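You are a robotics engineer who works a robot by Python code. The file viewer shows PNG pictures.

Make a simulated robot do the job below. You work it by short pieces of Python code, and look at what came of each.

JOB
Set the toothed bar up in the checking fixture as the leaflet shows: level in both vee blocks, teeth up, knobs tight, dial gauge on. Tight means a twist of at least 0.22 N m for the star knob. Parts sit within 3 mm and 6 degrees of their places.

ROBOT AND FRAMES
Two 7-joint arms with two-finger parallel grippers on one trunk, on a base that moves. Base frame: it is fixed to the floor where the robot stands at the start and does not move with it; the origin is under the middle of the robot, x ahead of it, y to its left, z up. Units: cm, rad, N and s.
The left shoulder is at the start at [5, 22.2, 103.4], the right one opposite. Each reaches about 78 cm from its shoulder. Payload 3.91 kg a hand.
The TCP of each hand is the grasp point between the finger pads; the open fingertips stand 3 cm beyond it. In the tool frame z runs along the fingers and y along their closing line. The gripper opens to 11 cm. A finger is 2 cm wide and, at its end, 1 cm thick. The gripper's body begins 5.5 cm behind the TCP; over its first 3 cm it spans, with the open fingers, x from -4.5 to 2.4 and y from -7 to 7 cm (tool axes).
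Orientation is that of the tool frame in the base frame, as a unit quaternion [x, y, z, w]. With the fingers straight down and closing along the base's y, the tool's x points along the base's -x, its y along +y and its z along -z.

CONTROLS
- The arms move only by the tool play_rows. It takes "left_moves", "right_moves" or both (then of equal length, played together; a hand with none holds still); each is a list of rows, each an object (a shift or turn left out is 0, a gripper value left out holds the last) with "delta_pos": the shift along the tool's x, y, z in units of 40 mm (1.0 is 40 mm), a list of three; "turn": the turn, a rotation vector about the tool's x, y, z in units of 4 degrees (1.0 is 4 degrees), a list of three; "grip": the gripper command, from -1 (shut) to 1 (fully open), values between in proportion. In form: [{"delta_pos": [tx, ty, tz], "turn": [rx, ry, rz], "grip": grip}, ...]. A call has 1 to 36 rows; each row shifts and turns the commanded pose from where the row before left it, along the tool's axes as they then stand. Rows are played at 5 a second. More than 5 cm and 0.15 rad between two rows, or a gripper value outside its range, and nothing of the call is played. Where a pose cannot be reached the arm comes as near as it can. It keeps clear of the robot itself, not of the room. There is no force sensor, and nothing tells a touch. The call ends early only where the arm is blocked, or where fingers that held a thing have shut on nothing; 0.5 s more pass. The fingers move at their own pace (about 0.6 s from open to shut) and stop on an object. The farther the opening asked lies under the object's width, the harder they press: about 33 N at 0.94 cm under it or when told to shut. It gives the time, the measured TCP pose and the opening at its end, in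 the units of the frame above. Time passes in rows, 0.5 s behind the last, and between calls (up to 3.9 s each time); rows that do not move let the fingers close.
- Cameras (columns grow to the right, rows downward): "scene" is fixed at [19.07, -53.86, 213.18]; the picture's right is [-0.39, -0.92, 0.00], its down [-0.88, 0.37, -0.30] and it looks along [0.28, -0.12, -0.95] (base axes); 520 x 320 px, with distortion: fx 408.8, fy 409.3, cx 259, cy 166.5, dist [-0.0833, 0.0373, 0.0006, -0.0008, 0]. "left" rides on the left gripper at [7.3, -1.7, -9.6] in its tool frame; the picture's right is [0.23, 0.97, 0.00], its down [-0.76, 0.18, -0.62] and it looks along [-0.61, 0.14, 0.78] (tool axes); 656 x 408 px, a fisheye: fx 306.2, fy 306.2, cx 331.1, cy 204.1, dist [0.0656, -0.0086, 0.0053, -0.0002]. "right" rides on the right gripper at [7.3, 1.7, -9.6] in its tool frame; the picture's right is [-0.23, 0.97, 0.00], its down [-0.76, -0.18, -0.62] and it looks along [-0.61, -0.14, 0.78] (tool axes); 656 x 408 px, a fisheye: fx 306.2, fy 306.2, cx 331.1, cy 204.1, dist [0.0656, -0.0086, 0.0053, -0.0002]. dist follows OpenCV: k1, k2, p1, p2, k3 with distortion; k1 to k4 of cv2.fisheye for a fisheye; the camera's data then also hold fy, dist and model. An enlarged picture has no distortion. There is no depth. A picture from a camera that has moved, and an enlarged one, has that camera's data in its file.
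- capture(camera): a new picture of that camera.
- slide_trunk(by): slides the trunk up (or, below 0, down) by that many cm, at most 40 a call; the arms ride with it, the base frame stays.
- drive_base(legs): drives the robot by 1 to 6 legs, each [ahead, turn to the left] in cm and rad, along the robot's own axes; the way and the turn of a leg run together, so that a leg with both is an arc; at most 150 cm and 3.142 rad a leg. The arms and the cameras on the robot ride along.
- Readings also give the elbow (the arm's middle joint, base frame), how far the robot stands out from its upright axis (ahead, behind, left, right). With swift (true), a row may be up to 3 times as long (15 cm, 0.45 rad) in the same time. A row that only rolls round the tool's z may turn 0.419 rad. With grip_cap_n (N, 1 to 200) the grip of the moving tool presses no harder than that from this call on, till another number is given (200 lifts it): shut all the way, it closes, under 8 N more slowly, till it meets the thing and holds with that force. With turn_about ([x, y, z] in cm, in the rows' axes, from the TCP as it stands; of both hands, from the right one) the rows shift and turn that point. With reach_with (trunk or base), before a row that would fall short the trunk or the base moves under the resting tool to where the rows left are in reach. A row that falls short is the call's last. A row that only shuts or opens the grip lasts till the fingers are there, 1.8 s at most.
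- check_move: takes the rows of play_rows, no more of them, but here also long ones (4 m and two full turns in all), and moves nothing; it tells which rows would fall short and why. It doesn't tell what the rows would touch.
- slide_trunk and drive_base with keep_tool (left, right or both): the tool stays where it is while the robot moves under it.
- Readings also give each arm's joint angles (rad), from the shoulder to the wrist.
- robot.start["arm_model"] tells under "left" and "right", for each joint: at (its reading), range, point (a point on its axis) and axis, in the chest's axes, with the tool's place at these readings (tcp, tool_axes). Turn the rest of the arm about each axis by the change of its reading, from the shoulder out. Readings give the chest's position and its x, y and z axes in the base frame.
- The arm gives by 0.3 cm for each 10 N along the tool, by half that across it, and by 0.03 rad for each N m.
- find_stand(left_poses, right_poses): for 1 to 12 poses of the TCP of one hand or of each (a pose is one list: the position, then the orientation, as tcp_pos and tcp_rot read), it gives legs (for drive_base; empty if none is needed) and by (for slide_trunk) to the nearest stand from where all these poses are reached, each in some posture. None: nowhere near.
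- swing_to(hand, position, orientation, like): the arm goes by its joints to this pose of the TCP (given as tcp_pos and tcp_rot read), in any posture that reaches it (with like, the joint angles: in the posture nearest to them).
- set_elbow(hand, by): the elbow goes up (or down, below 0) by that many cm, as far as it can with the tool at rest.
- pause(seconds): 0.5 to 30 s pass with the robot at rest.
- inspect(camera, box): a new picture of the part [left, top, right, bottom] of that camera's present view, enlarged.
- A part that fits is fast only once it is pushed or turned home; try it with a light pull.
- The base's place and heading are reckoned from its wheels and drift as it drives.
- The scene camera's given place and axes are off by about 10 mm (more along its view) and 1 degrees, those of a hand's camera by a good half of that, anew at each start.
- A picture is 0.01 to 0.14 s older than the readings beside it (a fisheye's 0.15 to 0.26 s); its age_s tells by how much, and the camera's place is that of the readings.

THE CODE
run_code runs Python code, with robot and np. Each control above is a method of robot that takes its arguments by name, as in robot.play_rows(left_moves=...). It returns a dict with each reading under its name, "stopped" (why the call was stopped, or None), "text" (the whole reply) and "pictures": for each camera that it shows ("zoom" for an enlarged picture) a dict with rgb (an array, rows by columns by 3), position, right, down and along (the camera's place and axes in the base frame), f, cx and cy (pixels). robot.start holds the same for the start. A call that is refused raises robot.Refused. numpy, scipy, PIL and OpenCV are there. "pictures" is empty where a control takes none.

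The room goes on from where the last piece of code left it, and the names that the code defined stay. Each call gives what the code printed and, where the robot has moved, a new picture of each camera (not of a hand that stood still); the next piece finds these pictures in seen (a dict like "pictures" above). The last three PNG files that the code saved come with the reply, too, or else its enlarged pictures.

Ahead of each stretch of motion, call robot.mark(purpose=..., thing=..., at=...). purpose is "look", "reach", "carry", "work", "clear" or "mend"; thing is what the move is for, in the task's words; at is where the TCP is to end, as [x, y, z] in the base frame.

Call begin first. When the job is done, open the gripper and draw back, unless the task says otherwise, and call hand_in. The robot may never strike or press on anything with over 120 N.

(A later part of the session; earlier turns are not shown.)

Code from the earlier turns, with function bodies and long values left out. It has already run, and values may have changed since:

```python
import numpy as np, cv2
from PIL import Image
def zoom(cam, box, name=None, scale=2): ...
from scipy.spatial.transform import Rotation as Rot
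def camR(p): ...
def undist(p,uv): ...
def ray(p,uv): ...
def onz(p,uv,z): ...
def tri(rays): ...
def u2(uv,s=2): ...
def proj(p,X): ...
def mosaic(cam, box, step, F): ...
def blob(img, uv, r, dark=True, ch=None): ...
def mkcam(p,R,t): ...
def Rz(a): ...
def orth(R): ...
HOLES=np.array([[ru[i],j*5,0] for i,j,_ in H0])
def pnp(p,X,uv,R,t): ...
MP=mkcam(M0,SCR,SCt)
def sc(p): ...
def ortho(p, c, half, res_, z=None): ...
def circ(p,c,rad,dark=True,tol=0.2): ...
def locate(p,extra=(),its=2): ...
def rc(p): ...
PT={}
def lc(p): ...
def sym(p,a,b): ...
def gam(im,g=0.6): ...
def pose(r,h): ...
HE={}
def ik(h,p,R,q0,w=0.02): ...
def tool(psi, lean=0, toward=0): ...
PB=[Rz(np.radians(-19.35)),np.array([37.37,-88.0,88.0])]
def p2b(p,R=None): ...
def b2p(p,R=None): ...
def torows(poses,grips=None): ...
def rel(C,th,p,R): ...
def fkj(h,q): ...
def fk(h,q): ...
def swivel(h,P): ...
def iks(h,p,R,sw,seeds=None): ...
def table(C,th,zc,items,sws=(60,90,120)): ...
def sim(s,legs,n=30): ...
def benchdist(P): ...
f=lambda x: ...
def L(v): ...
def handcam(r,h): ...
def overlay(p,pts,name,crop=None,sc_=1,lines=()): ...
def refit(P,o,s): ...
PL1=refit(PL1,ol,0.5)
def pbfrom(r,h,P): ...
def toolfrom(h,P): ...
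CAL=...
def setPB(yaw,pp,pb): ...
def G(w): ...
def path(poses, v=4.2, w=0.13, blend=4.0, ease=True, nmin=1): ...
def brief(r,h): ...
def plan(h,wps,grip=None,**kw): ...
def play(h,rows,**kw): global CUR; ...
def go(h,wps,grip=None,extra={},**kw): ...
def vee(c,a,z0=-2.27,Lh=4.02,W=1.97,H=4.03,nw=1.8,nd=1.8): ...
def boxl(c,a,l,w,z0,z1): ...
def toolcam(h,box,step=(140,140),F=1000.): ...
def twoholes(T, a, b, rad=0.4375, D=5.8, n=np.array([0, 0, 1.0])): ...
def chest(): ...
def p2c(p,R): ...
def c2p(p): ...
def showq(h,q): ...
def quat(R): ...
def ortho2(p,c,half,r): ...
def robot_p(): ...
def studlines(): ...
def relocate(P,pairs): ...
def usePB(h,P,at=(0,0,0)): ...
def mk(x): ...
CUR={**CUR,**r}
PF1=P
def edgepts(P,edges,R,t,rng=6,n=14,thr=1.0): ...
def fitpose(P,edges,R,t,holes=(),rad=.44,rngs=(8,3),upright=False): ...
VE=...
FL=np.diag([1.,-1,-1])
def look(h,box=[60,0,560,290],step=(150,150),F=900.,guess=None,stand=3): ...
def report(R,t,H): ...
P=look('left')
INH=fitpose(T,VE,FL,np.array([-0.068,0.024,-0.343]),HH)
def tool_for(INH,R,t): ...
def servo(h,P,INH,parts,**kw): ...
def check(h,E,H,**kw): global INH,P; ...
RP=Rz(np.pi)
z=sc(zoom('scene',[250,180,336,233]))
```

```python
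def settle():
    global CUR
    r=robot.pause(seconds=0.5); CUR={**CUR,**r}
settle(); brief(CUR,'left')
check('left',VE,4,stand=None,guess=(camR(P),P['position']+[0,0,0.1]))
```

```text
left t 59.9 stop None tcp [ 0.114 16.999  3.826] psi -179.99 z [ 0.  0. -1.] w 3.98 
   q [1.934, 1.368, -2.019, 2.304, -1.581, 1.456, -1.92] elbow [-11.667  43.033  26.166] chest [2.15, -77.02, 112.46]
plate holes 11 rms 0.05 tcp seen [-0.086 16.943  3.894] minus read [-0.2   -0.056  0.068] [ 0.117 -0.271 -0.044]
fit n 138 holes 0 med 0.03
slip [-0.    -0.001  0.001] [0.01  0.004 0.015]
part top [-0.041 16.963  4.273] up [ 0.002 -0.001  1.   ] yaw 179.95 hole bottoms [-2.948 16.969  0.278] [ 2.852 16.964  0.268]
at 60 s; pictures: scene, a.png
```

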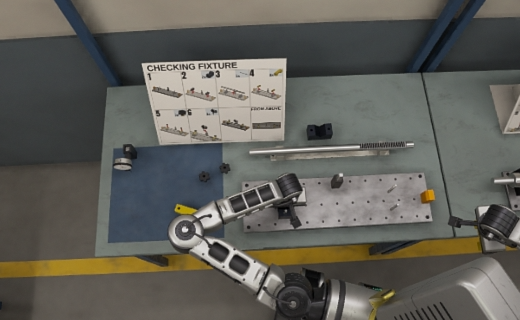

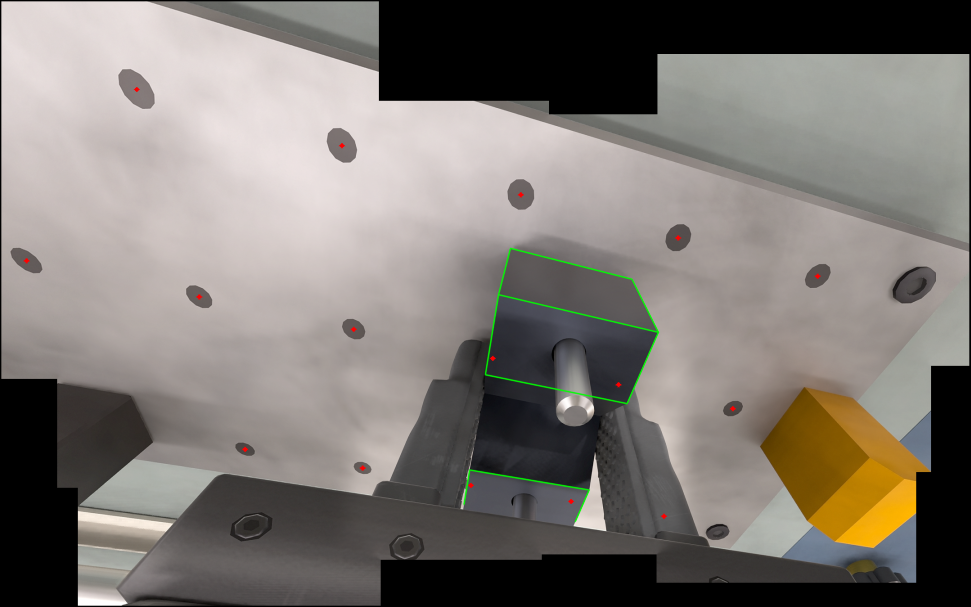

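```python
usePB('left',P,at=(0,17,0))
robot.mark(purpose='carry',thing='vee block',at=L(p2b([0,17,3.62])))
servo('left',P,INH,[(RP,[0,17,3.88])])
robot.mark(purpose='clear',thing='vee block',at=L(p2b([0,17,13])))
play('left',[{'grip':G(5.8)}])
V1=(PT['V1a']+PT['V1b'])/2
robot.mark(purpose='reach',thing='second vee block',at=L(p2b([V1[0],V1[1],1.3])))
go('left',[([0,17,13.5],tool(180)),([V1[0]-1,V1[1]+.5,13],tool(-91)),([V1[0],V1[1],7.5],tool(-88.73))],v=3.5,w=0.135,blend=2.5)
settle()
M=mosaic('left',[180,0,480,220],(150,150),900.); P=mkcam(M,*handcam(CUR,'left'))
hv=twoholes(P,PT['V1a'],PT['V1b'])
overlay(P,[],'a.png',lines=vee(V1,91.27));
```

```text
PB [-18.723   0.271  -0.116] [ 39.503 -87.936  87.946]
left t 60.4 stop None tcp [-0.03  17.027  3.514] psi 179.97 z [ 0.    -0.002 -1.   ] w 3.98 
   q [1.927, 1.368, -2.025, 2.302, -1.59, 1.447, -1.923] elbow [-11.964  42.8    26.214] chest [2.11, -77.03, 112.47]
["left joints allow a turn about the tool's z of: [1.047, -4.887]"]
left t 61.4 stop None tcp [-0.017 17.021  3.514] psi 179.97 z [ 0.002 -0.002 -1.   ] w 5.79 
   q [1.925, 1.368, -2.023, 2.3, -1.59, 1.445, -1.925] elbow [-11.964  42.8    26.214] chest [1.96, -77.07, 112.5]
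["left joints allow a turn about the tool's z of: [1.047, -4.887]"]
left t 65.4 stop None tcp [24.861  3.216  7.634] psi -88.68 z [-0.002  0.001 -1.   ] w 5.79 
   q [1.778, 0.435, -1.977, 0.888, -1.223, 1.454, -0.852] elbow [ 1.716 20.227 29.534] chest [1.96, -77.08, 112.52]
["left joints allow a turn about the tool's z of: [2.094, -3.84]"]
   rows 18 err [-0.026  0.074  0.134] [0.066 0.094 0.047]
holes [24.659  6.242  1.817] [24.797  0.444  1.825] centre [24.728  3.343  1.821] ang 91.37 dia 0.88 0.884
at 66 s; pictures: scene, left, a.png
```

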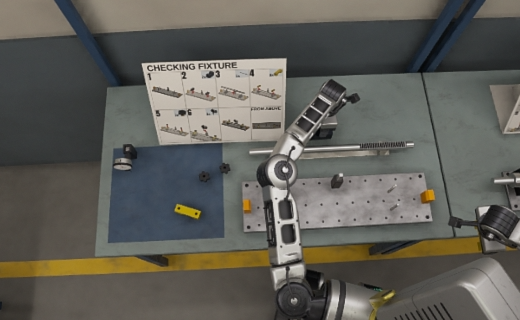

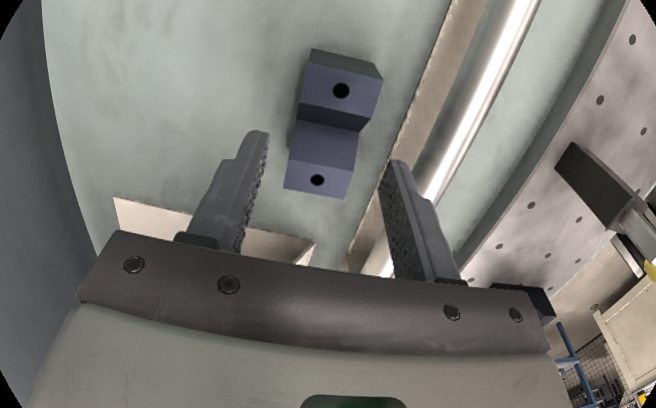

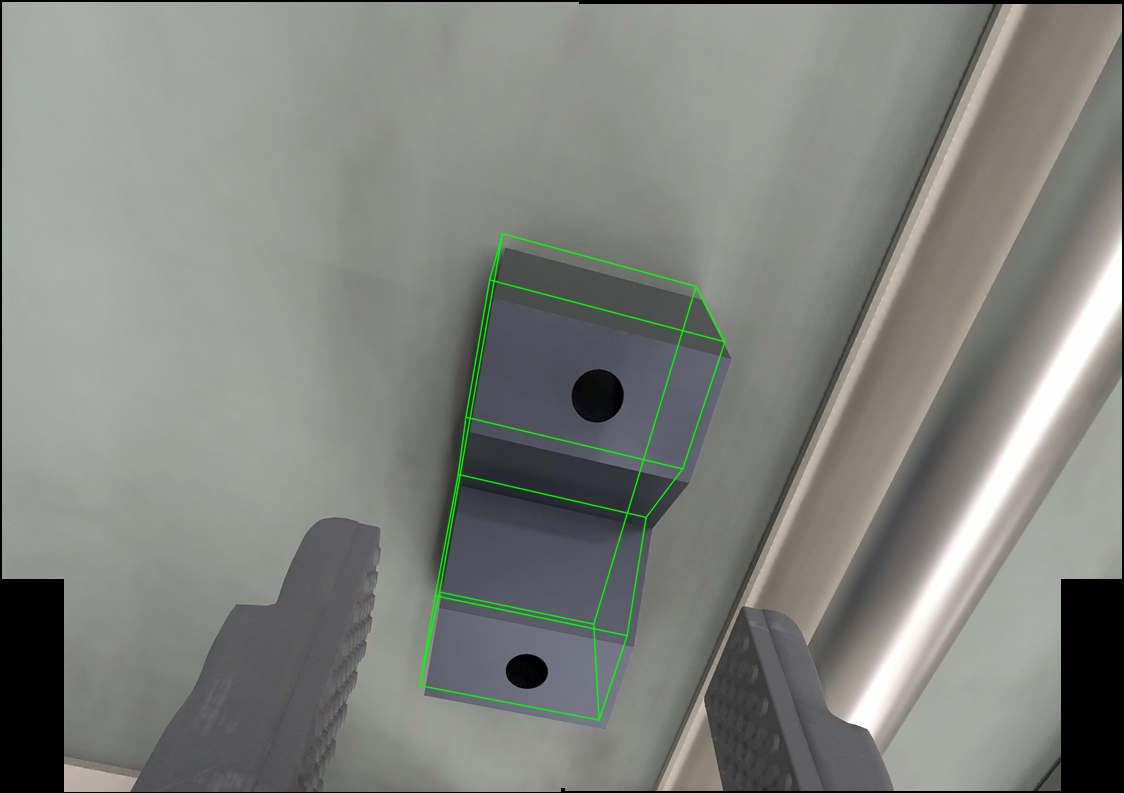

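```python
c=(hv[0]+hv[1])/2
go('left',[([c[0],c[1],c[2]-0.38],tool(-88.65))],v=2.2)
settle()
T=toolcam('left',[240,40,440,290]); hv=twoholes(T,[2.9,0,-0.38],[-2.9,0,-0.38])
if hv is not None and np.abs((hv[0]+hv[1])/2-[0,0,-.38]).max()<0.35:
    play('left',[{'grip':-1}])
    if abs(CUR['left_gripper_width']-3.98)<0.15:
        robot.mark(purpose='carry',thing='second vee block',at=L(p2b([0,-17,3.62])))
        go('left',[([c[0]-.1,c[1],8.5],tool(-88.65)),([18,-5,13.5],tool(-62)),([1,-16.5,14],tool(-2)),([0,-17,11.8],tool(0))],v=3.5,w=0.13,blend=2.2)
        settle(); INH=(FL,(hv[0]+hv[1])/2*[1,0,1]); check('left',VE,4)
```

```text
left t 67.3 stop None tcp [24.611  3.142  1.364] psi -88.68 z [-0.002  0.001 -1.   ] w 5.79 
   q [1.672, 0.44, -1.99, 0.904, -1.26, 1.34, -0.838] elbow [ 1.85  19.861 26.544] chest [1.95, -77.07, 112.52]
["left joints allow a turn about the tool's z of: [2.094, -3.84]"]
   rows 5 err [-0.117 -0.201 -0.077] [ 0.066  0.094 -0.033]
holes [ 2.813 -0.116 -0.404] [-2.987 -0.107 -0.404] centre [-0.087 -0.111 -0.404] ang -0.08 dia 0.886 0.879
left t 68.4 stop None tcp [24.646  3.164  1.384] psi -88.68 z [ 0.  0. -1.] w 4.01 
   q [1.672, 0.44, -1.99, 0.902, -1.262, 1.34, -0.838] elbow [ 1.85  19.861 26.544] chest [1.96, -77.07, 112.52]
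["left joints allow a turn about the tool's z of: [2.094, -3.84]"]
left t 72.2 stop None tcp [  0.22  -16.951  11.684] psi 0.19 z [ 0.001  0.004 -1.   ] w 3.99 
   q [2.122, 0.068, -2.04, 1.532, -0.967, 1.234, 1.527] elbow [-2.695 10.528 39.154] chest [1.99, -77.1, 112.52]
["left joints allow a turn about the tool's z of: [4.538, -1.92]"]
   rows 16 err [ 0.22   0.049 -0.116] [ 0.245 -0.076  0.194]
plate holes 15 rms 0.09 tcp seen [  0.349 -16.927  11.703] minus read [ 0.11   0.018 -0.002] [-0.103  0.241 -0.171]
fit n 140 holes 2 med 0.02
slip [ 0.039  0.022 -0.023] [ 0.103  0.387 -0.065]
part top [  0.303 -16.95   12.13 ] up [-0.004 -0.004  1.   ] yaw 0.09 hole bottoms [  3.218 -16.928   8.141] [ -2.582 -16.937   8.119]
at 73 s; pictures: scene, left, a.png
```

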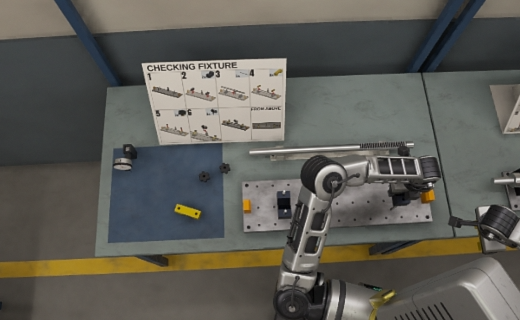

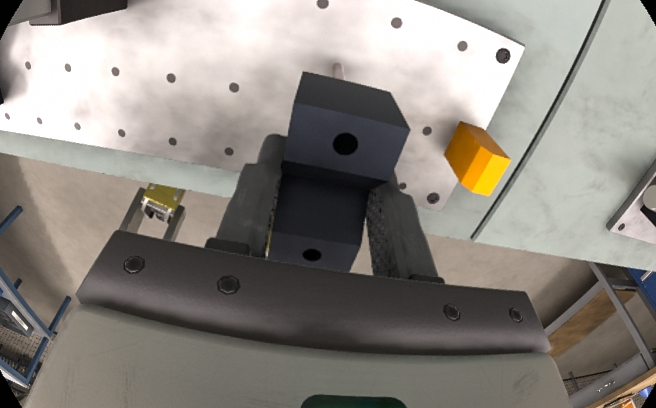

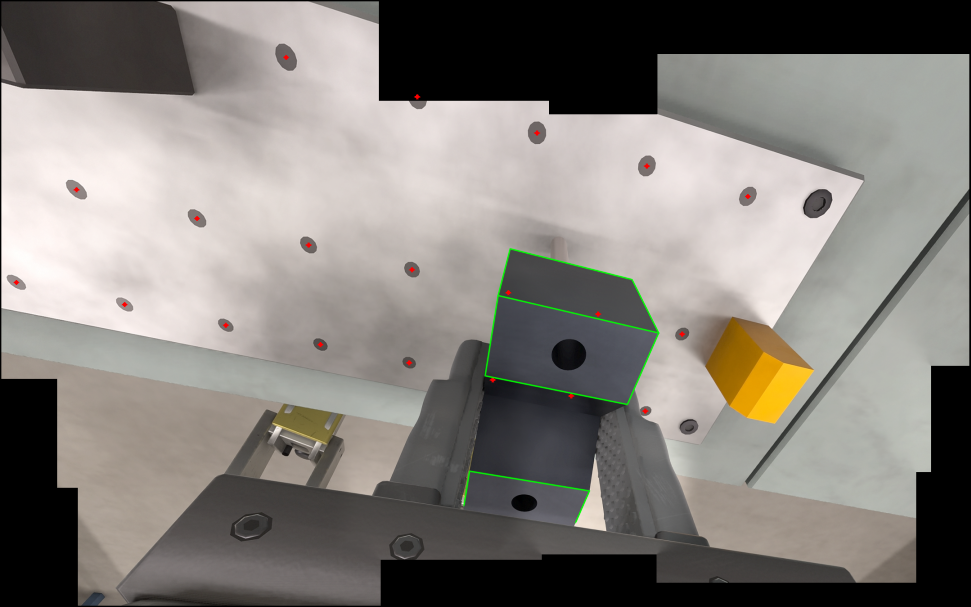

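```python
I3=np.eye(3)
servo('left',P,INH,[(I3,[0,-17,4+z]) for z in (8.0,7.8,7.5,7.1,6.7,6.3)])
settle(); check('left',VE,4)
def partpose(h):
    p,R=toolfrom(h,P); return R@INH[0],R@INH[1]+p
R_,t_=partpose('left')
if abs(t_[2]-10.3)<0.2 and R_[2,2]>0.9998:
    servo('left',P,INH,[(I3,[0,-17,4+z]) for z in (5.7,4.8,3.8,2.8,1.8,0.9,0.3,-0.25)])
    settle(); check('left',VE,4)
```

```text
left t 74.3 stop None tcp [ -0.129 -16.826   9.794] psi 0.08 z [ 0.001 -0.004 -1.   ] w 3.99 
   q [2.096, 0.066, -2.061, 1.559, -0.995, 1.185, 1.55] elbow [-2.408 10.087 38.664] chest [1.99, -77.1, 112.52]
["left joints allow a turn about the tool's z of: [4.712, -1.92]"]
plate holes 13 rms 0.05 tcp seen [  0.04  -16.945   9.792] minus read [ 0.163 -0.1   -0.002] [-0.087  0.282 -0.054]
fit n 140 holes 2 med 0.01
slip [ 0. -0.  0.] [0.009 0.003 0.   ]
part top [ -0.005 -16.964  10.22 ] up [-0.003  0.003  1.   ] yaw 0.09 hole bottoms [  2.906 -16.973   6.227] [ -2.894 -16.983   6.213]
left t 76.8 stop None tcp [ -0.267 -16.978   3.614] psi -0.03 z [-0.002 -0.002 -1.   ] w 3.99 
   q [1.99, 0.026, -2.138, 1.56, -1.082, 1.07, 1.588] elbow [-1.446  8.839 35.744] chest [1.97, -77.08, 112.53]
["left joints allow a turn about the tool's z of: [4.538, -1.745]"]
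plate holes 10 rms 0.04 tcp seen [  0.047 -17.032   3.562] minus read [ 0.31  -0.044 -0.042] [-0.075  0.307 -0.042]
fit n 140 holes 0 med 0.02
slip [ 0.001 -0.    -0.001] [-0.004 -0.062  0.003]
part top [  0.003 -17.053   3.991] up [-0.    -0.001  1.   ] yaw -0.01 hole bottoms [  2.905 -17.051  -0.008] [ -2.895 -17.05   -0.01 ]
at 77 s; pictures: scene, left, a.png
```

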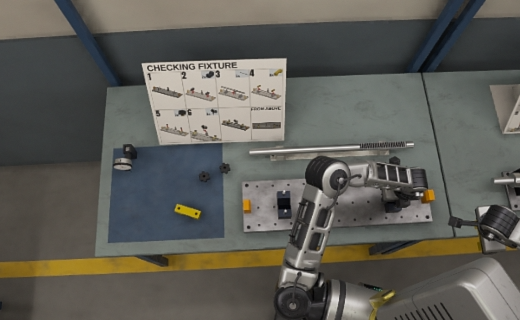

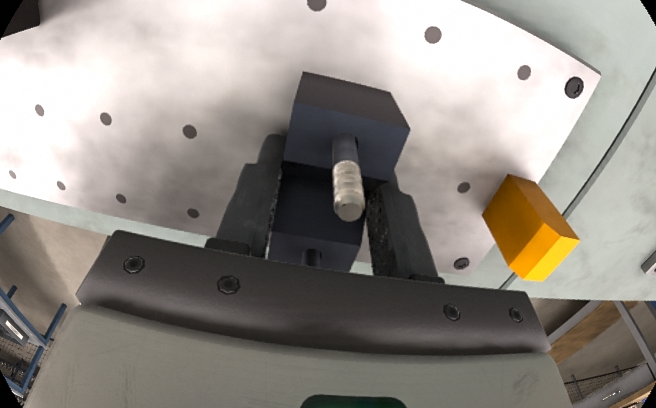

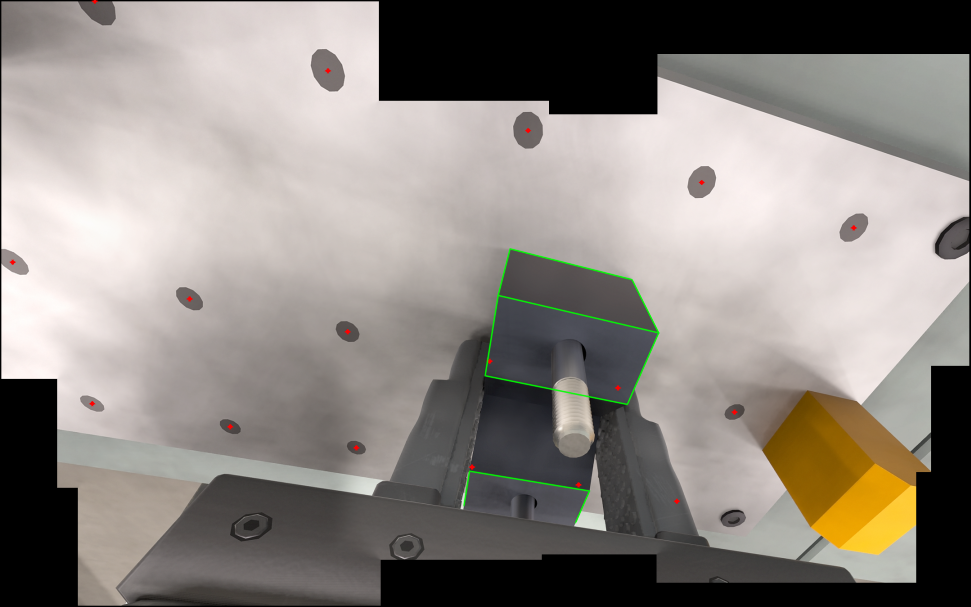

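```python
Z=mkcam(zoom('left',[300,130,400,230]),camR(P),P['position'])
def ring(c,r,ax=2,n=40):
    a=np.linspace(0,2*np.pi,n); o=np.zeros((n,3)); i,j=[k for k in range(3) if k!=ax]; o[:,i]=r*np.cos(a);o[:,j]=r*np.sin(a); return o+c
overlay(Z,np.array([[2.9+.35,-17,z] for z in (4,5,5.5,6,6.5,7)]+[[2.9,-17,z] for z in (7.2,7.4,7.6)]),'a.png',sc_=2)
def barl(x,z,y0,y1,r):
    return [ring([x,y,z],r,1) for y in (y0,y1)]+[np.array([[x+s*r,y0,z],[x+s*r,y1,z]]) for s in (-1,1)]
ims=[overlay(MP,[],None,crop=(1650,530,2030,660),sc_=3,lines=barl(18.05,1.7,-26.93,26.93,1.2)),overlay(MP,[],None,crop=(980,570,1360,700),sc_=3,lines=barl(18.05,1.7,-26.93,26.93,1.2))]
Image.fromarray(np.vstack(ims)).save('b.png')
u=proj(PL1,PT['barL'])[0]; u3=proj(PF1,[18.05,-22,1.7])[0]
Image.fromarray(np.hstack([overlay(PL1,[],None,crop=(u[0]-100,u[1]-100,u[0]+100,u[1]+100),sc_=3,lines=barl(18.05,1.7,-26.93,26.93,1.2)),overlay(PF1,[],None,crop=(u3[0]-150,u3[1]-100,u3[0]+100,u3[1]+100),sc_=3,lines=barl(18.05,1.7,-26.93,26.93,1.2))])).save('c.png')
```

```text
at 77 s; pictures: a.png, b.png, c.png
```

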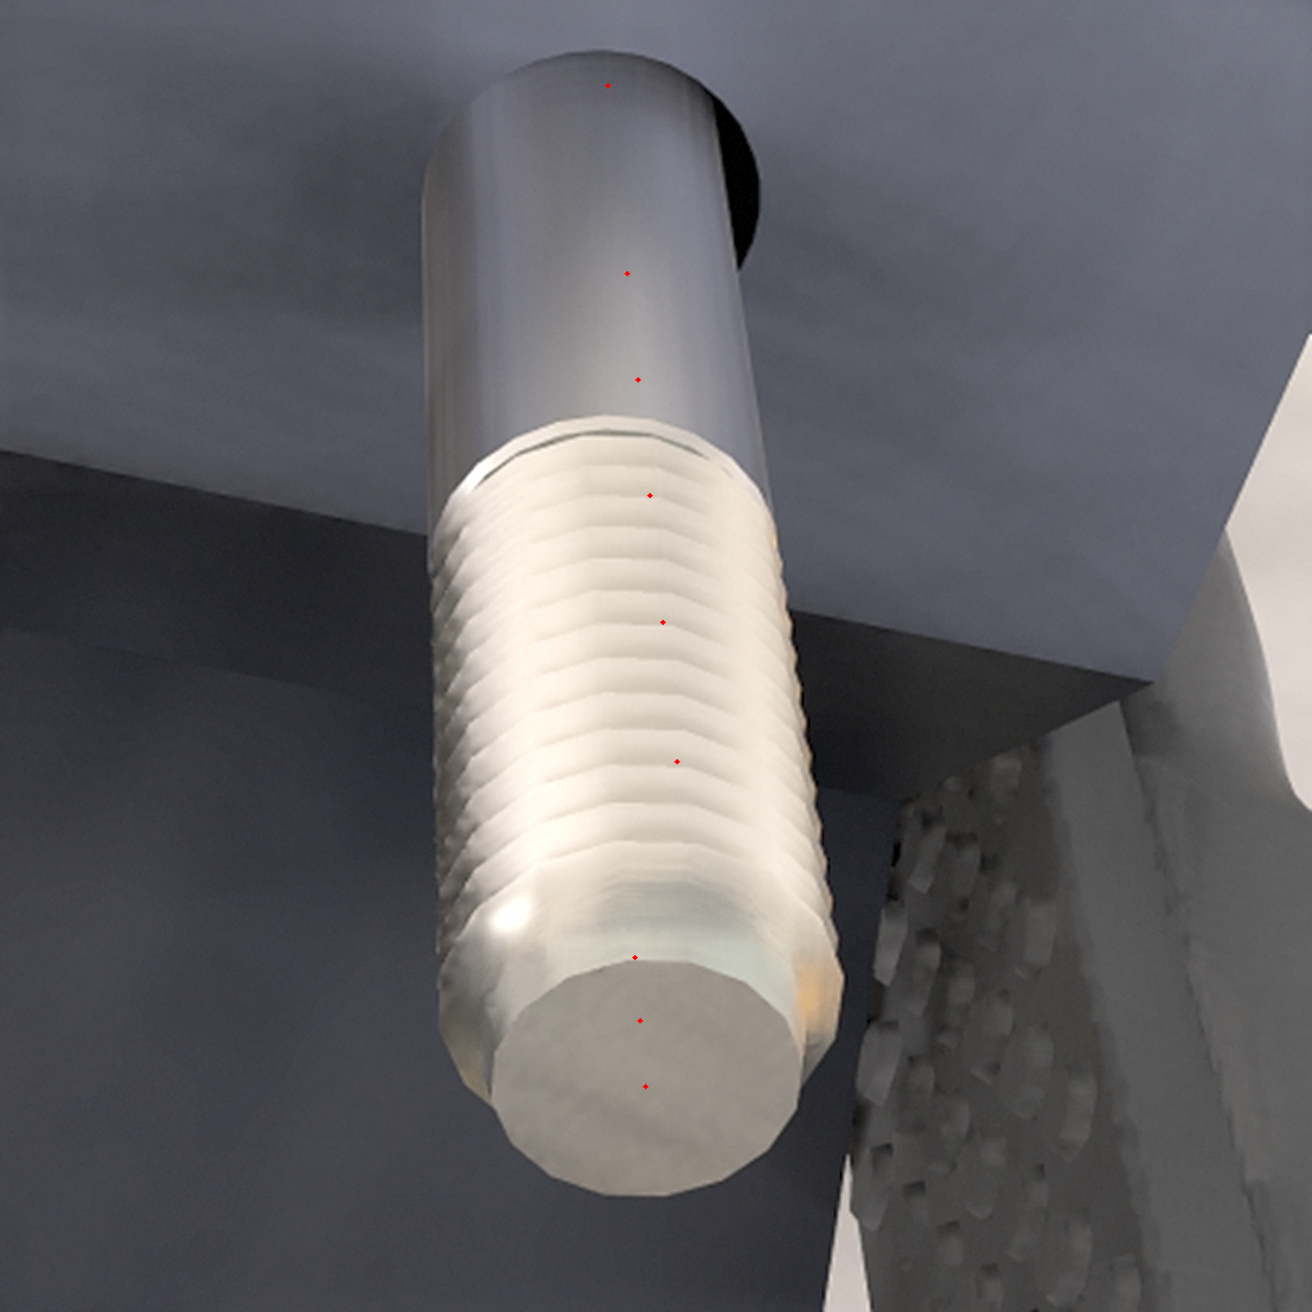

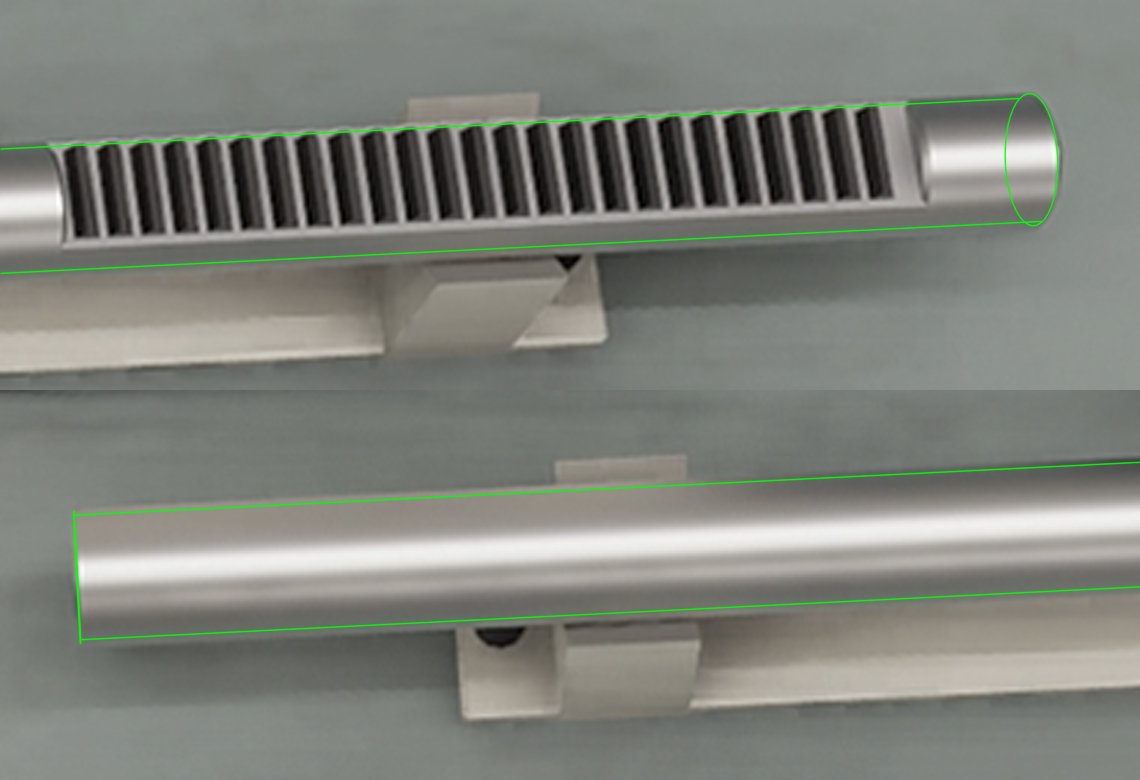

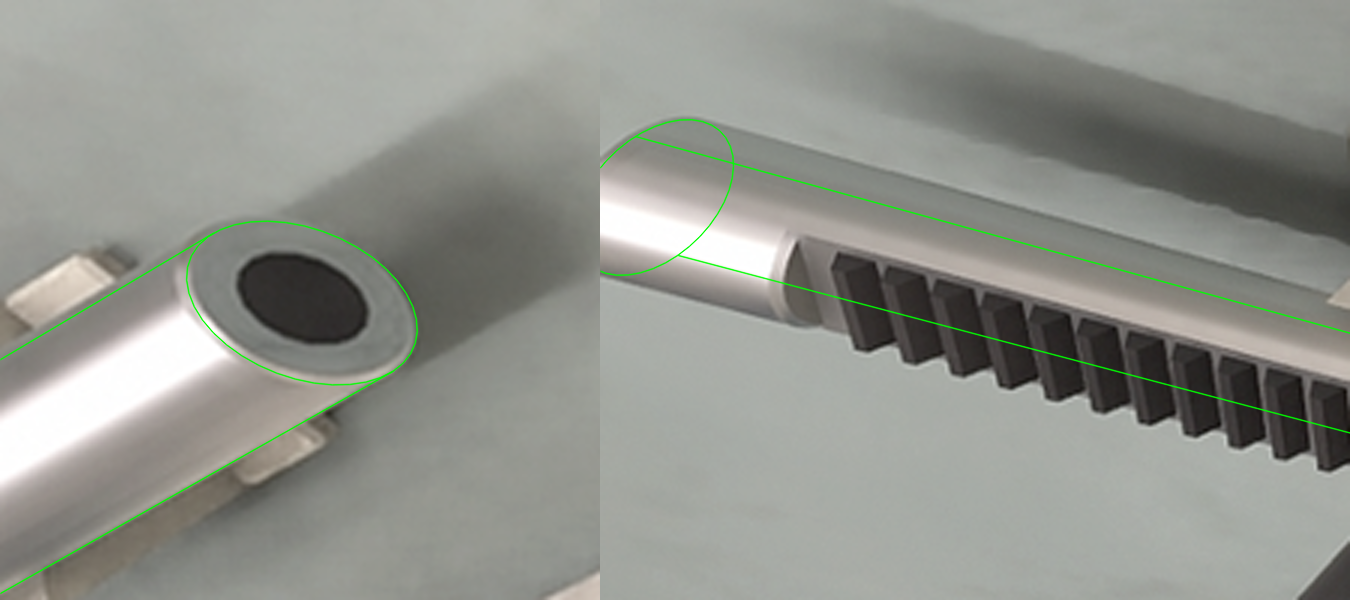

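```python
def avgPB(stand,h='left'):
    # upright plate frame from all settled sightings at this stand
    D=[(ps,c) for s,ps,c in CAL[h] if s==stand]; A=[];B=[];Y=[]
    for (pb,Rb),(Rc,tc) in D:
        Rt=Rc@HE[h][0].T; A.append(tc-Rt@HE[h][1]);B.append(pb); Q=Rb@Rt.T; Y.append(np.degrees(np.arctan2(Q[1,0],Q[0,0])))
    setPB(np.mean(Y),np.mean(A,0),np.mean(B,0)); print(np.round(Y,2),PB[1],[np.round(b2p(b)-a,2) for a,b in zip(A,B)])
avgPB(3)
robot.mark(purpose='clear',thing='second vee block',at=L(p2b([0,-17,13])))
play('left',[{'grip':G(5.4)}])
RB=tool(-90,12,180); bar0=np.array([18.05,0.4,1.7]); gB=bar0-1.2*RB[:,2]
robot.mark(purpose='reach',thing='toothed bar',at=L(p2b(gB)))
go('left',[([0,-17,13.5],tool(0)),([16,-2,13.5],tool(-86,10,180)),(gB-5.5*RB[:,2],RB)],v=3.5,w=0.135,blend=2.5)
settle()
P=look('left',box=[180,0,656,300])
overlay(P,HOLES,'a.png',sc_=0.6,lines=[np.array([[18.05+s*1.2,y,1.7] for y in (-10,15)]) for s in (-1,1)]);
```

```text
[-18.77 -18.9  -18.57 -18.55 -18.67 -18.68] [ 39.376 -87.849  87.991] [array([-0.03, -0.04,  0.03]), array([-0.  , -0.02,  0.01]), array([0.2 , 0.05, 0.05]), array([ 0.03, -0.06, -0.04]), array([-0.02,  0.06, -0.04]), array([-0.17,  0.  , -0.  ])]
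left t 77.9 stop None tcp [ -0.185 -16.976   3.389] psi -0.06 z [ 0.  0. -1.] w 5.41 
   q [1.988, 0.024, -2.14, 1.564, -1.084, 1.068, 1.59] elbow [-1.308  8.561 35.619] chest [1.95, -77.07, 112.52]
["left joints allow a turn about the tool's z of: [4.538, -1.745]"]
left t 82.0 stop None tcp [16.829  0.414  8.199] psi -90.11 z [ 0.201  0.003 -0.98 ] w 5.41 
   q [1.967, 0.597, -2.065, 1.576, -1.435, 1.244, -0.36] elbow [ 0.087 25.438 33.139] chest [1.95, -77.08, 112.46]
["left joints allow a turn about the tool's z of: [2.618, -3.491]"]
   rows 18 err [ 0.172  0.014 -0.054] [ 0.188  0.43  -0.107]
plate holes 11 rms 0.1 tcp seen [16.729  0.282  8.167] minus read [-0.091 -0.128 -0.033] [ 0.186  0.044 -0.015]
at 82 s; pictures: scene, left, a.png
```

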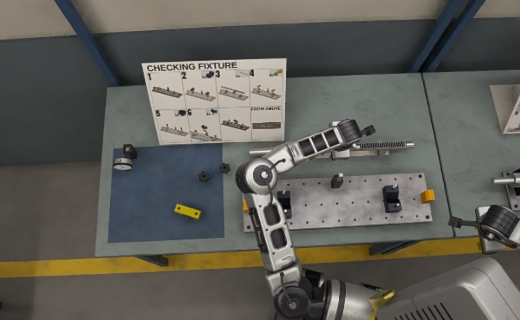

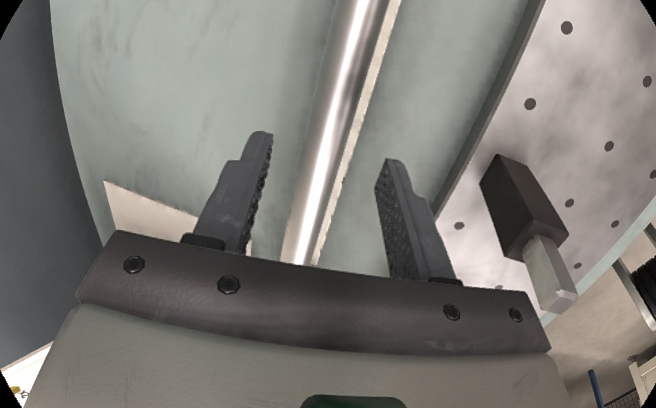

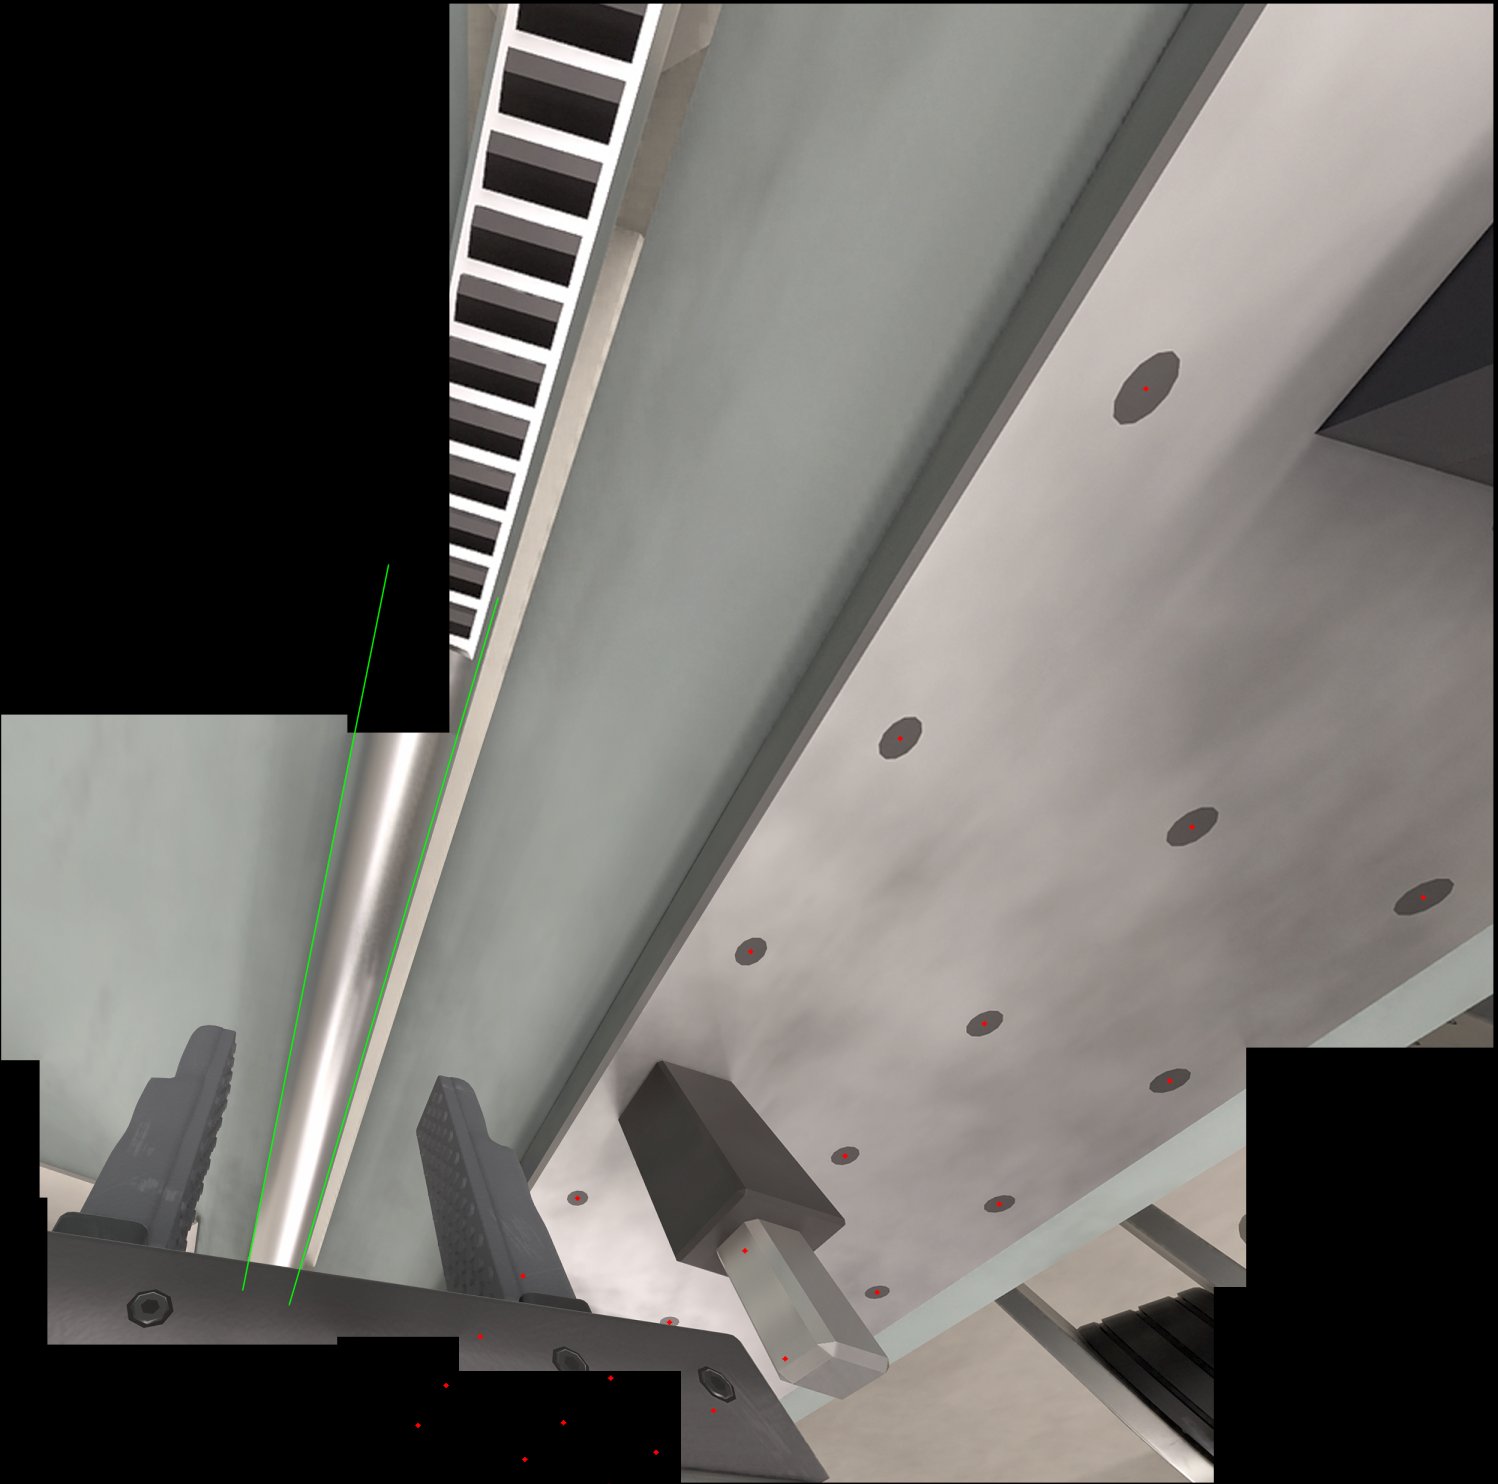

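```python
PBAR=P
def teeth(x,z,roll,y0=-24,y1=-9,h=0.62,w=1.03,tw=0.9,th=1.1):
    Q=Rot.from_rotvec([0,np.radians(roll),0]).as_matrix()
    return [np.array([Q@[a,y,b]+[x,0,z] for y in np.linspace(y0,y1,8)]) for a,b in [(-w,h),(w,h),(-tw,th),(tw,th)]]
i1=overlay(PBAR,[],None,crop=(740,0,1160,500),sc_=2,lines=teeth(18.05,1.7,0,-16,-13.6))
i2=overlay(PF1,[],None,crop=(u3[0]-100,u3[1]-60,u3[0]+60,u3[1]+60),sc_=7,lines=teeth(18.05,1.7,0,-21,-9))
Image.fromarray(i1).save('a.png');Image.fromarray(i2).save('b.png'); print(u3)
```

```text
[ 375.851 1522.929]
at 82 s; pictures: a.png, b.png
```

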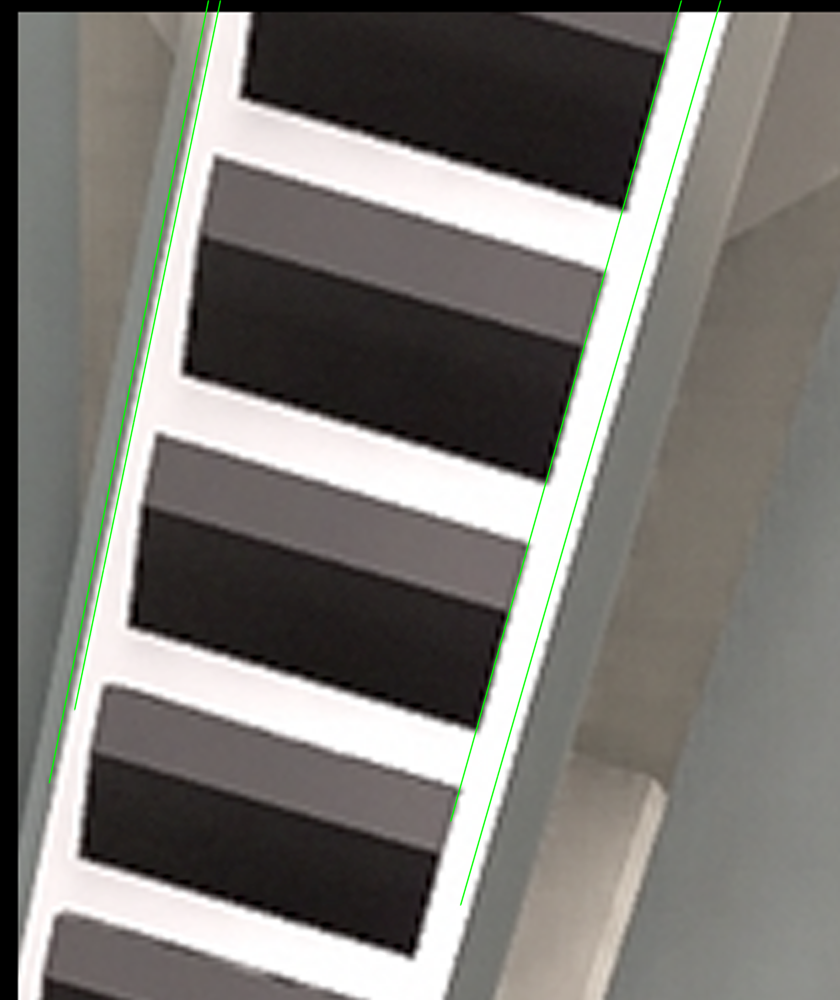

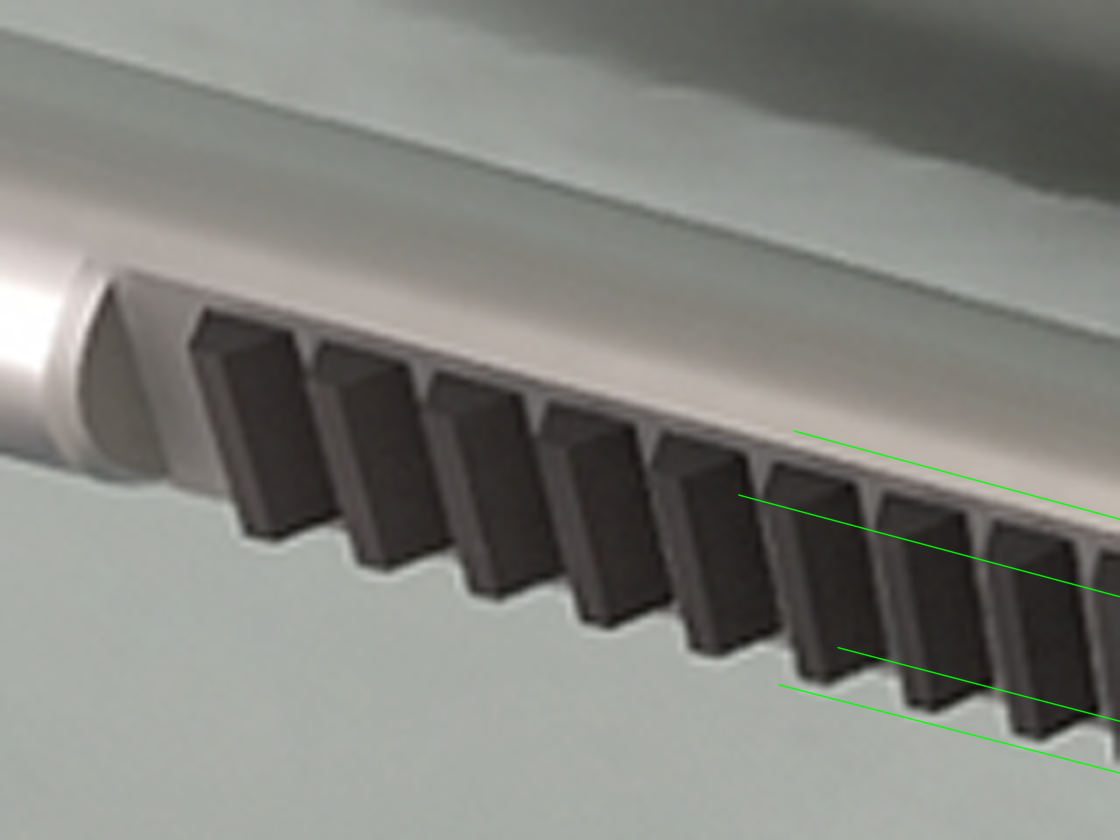

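```python
def xz(rs):
    A=[];b=[]
    for o,d in rs: n=np.array([d[2],-d[0]]);n/=np.linalg.norm(n);A.append(n);b.append(n@o[[0,2]])
    return np.linalg.lstsq(np.array(A),np.array(b),rcond=None)[0]
n_=xz([ray(PBAR,u2((605,272))+[740,0]),ray(PF1,u2((190,343),7)+[275,1462])]); f_=xz([ray(PBAR,u2((216,157))+[740,0]),ray(PF1,u2((245,535),7)+[275,1462])])
roll=np.degrees(np.arctan2(f_[1]-n_[1],f_[0]-n_[0])); print(n_,f_,roll)
def vgo(h,P,wps,grip=None,extra={},**kw):
    ps=path([toolfrom(h,P)]+[(np.array(p,float),R) for p,R in wps],**kw); rows=torows(ps,None if grip is None else [G(grip)]*(len(ps)-1))
    c=robot.check_move(**{h+'_moves':rows[:36]})['text']
    if 'every row is in reach' not in c: print('NOT MOVED',c); return None
    return play(h,rows,**extra)
if abs(roll)<2.5:
    gB=np.array([18.0,0.4,1.7])-1.2*RB[:,2]
    vgo('left',P,[(gB,RB)],v=2.0,grip=4.6); settle()
    P=look('left',box=[180,0,656,300])
    overlay(P,HOLES,'a.png',sc_=0.5,lines=[np.array([[18.0+s*1.2,y,1.7] for y in (-8,8)]) for s in (-1,1)]);
```

```text
[17.15   2.763] [18.834  2.802] 1.2974342593850294
left t 83.8 stop None tcp [17.882  0.516  2.829] psi -89.99 z [ 0.21  -0.004 -0.978] w 4.59 
   q [1.873, 0.576, -2.122, 1.538, -1.497, 1.124, -0.347] elbow [ 0.741 24.318 30.969] chest [1.96, -77.08, 112.46]
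["left joints allow a turn about the tool's z of: [2.618, -3.316]"]
few 3
plate holes 3 rms None tcp seen [17.876  0.504  2.859] minus read [ 0. -0.  0.] [-0.  0. -0.]
at 84 s; pictures: scene, left, a.png
```

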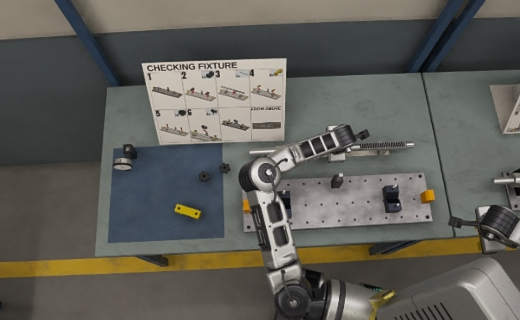

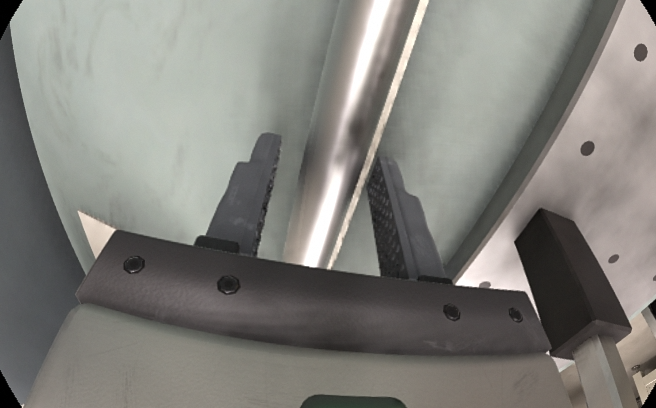

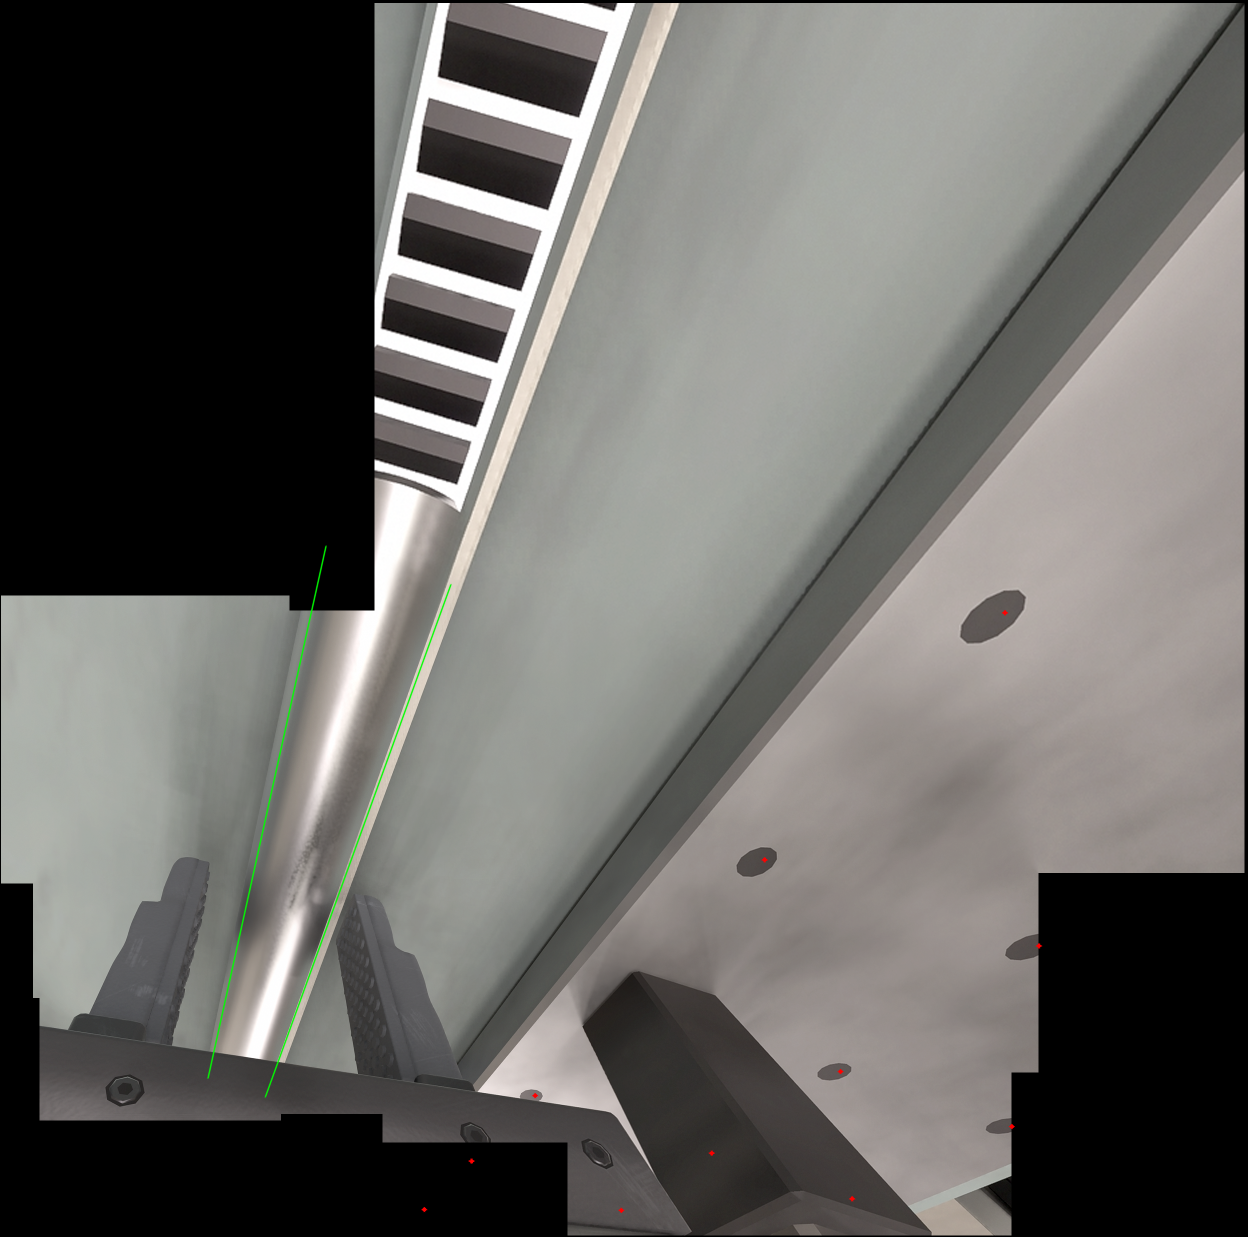

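```python
play('left',[{'grip':-1}]); settle()
TB0=toolcam('left',[250,0,480,280],step=(150,150),F=700.)
if abs(CUR['left_gripper_width']-2.35)<0.25:
    robot.mark(purpose='carry',thing='toothed bar',at=L(p2b(gB+[-18,0,2.2])))
    p,R=b2p(*pose(CUR,'left'))
    play('left',torows([(p+[0,0,z],R) for z in (0,0.4,0.9,1.6,2.3,2.7)])); settle()
    TB1=toolcam('left',[250,0,480,280],step=(150,150),F=700.)
    Image.fromarray(np.hstack([TB0['rgb'],TB1['rgb']])).save('a.png')
    MS=sc(mosaic('scene',[235,125,440,178],(86,53),2450.))
    overlay(MS,[],'b.png',lines=barl(18.0,3.9,-26.95,26.95,1.2))
```

```text
left t 84.9 stop None tcp [17.885  0.507  2.879] psi -89.99 z [ 0.21  -0.004 -0.978] w 2.48 
   q [1.874, 0.576, -2.121, 1.538, -1.497, 1.124, -0.347] elbow [ 0.697 24.23  31.019] chest [1.96, -77.07, 112.46]
["left joints allow a turn about the tool's z of: [2.618, -3.316]"]
left t 87.5 stop None tcp [17.949  0.412  5.519] psi -90.14 z [ 0.206 -0.003 -0.979] w 2.48 
   q [1.92, 0.583, -2.093, 1.541, -1.461, 1.185, -0.368] elbow [ 0.303 24.55  32.469] chest [2.13, -77.18, 112.32]
["left joints allow a turn about the tool's z of: [2.618, -3.491]"]
at 88 s; pictures: scene, left, a.png, b.png
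```

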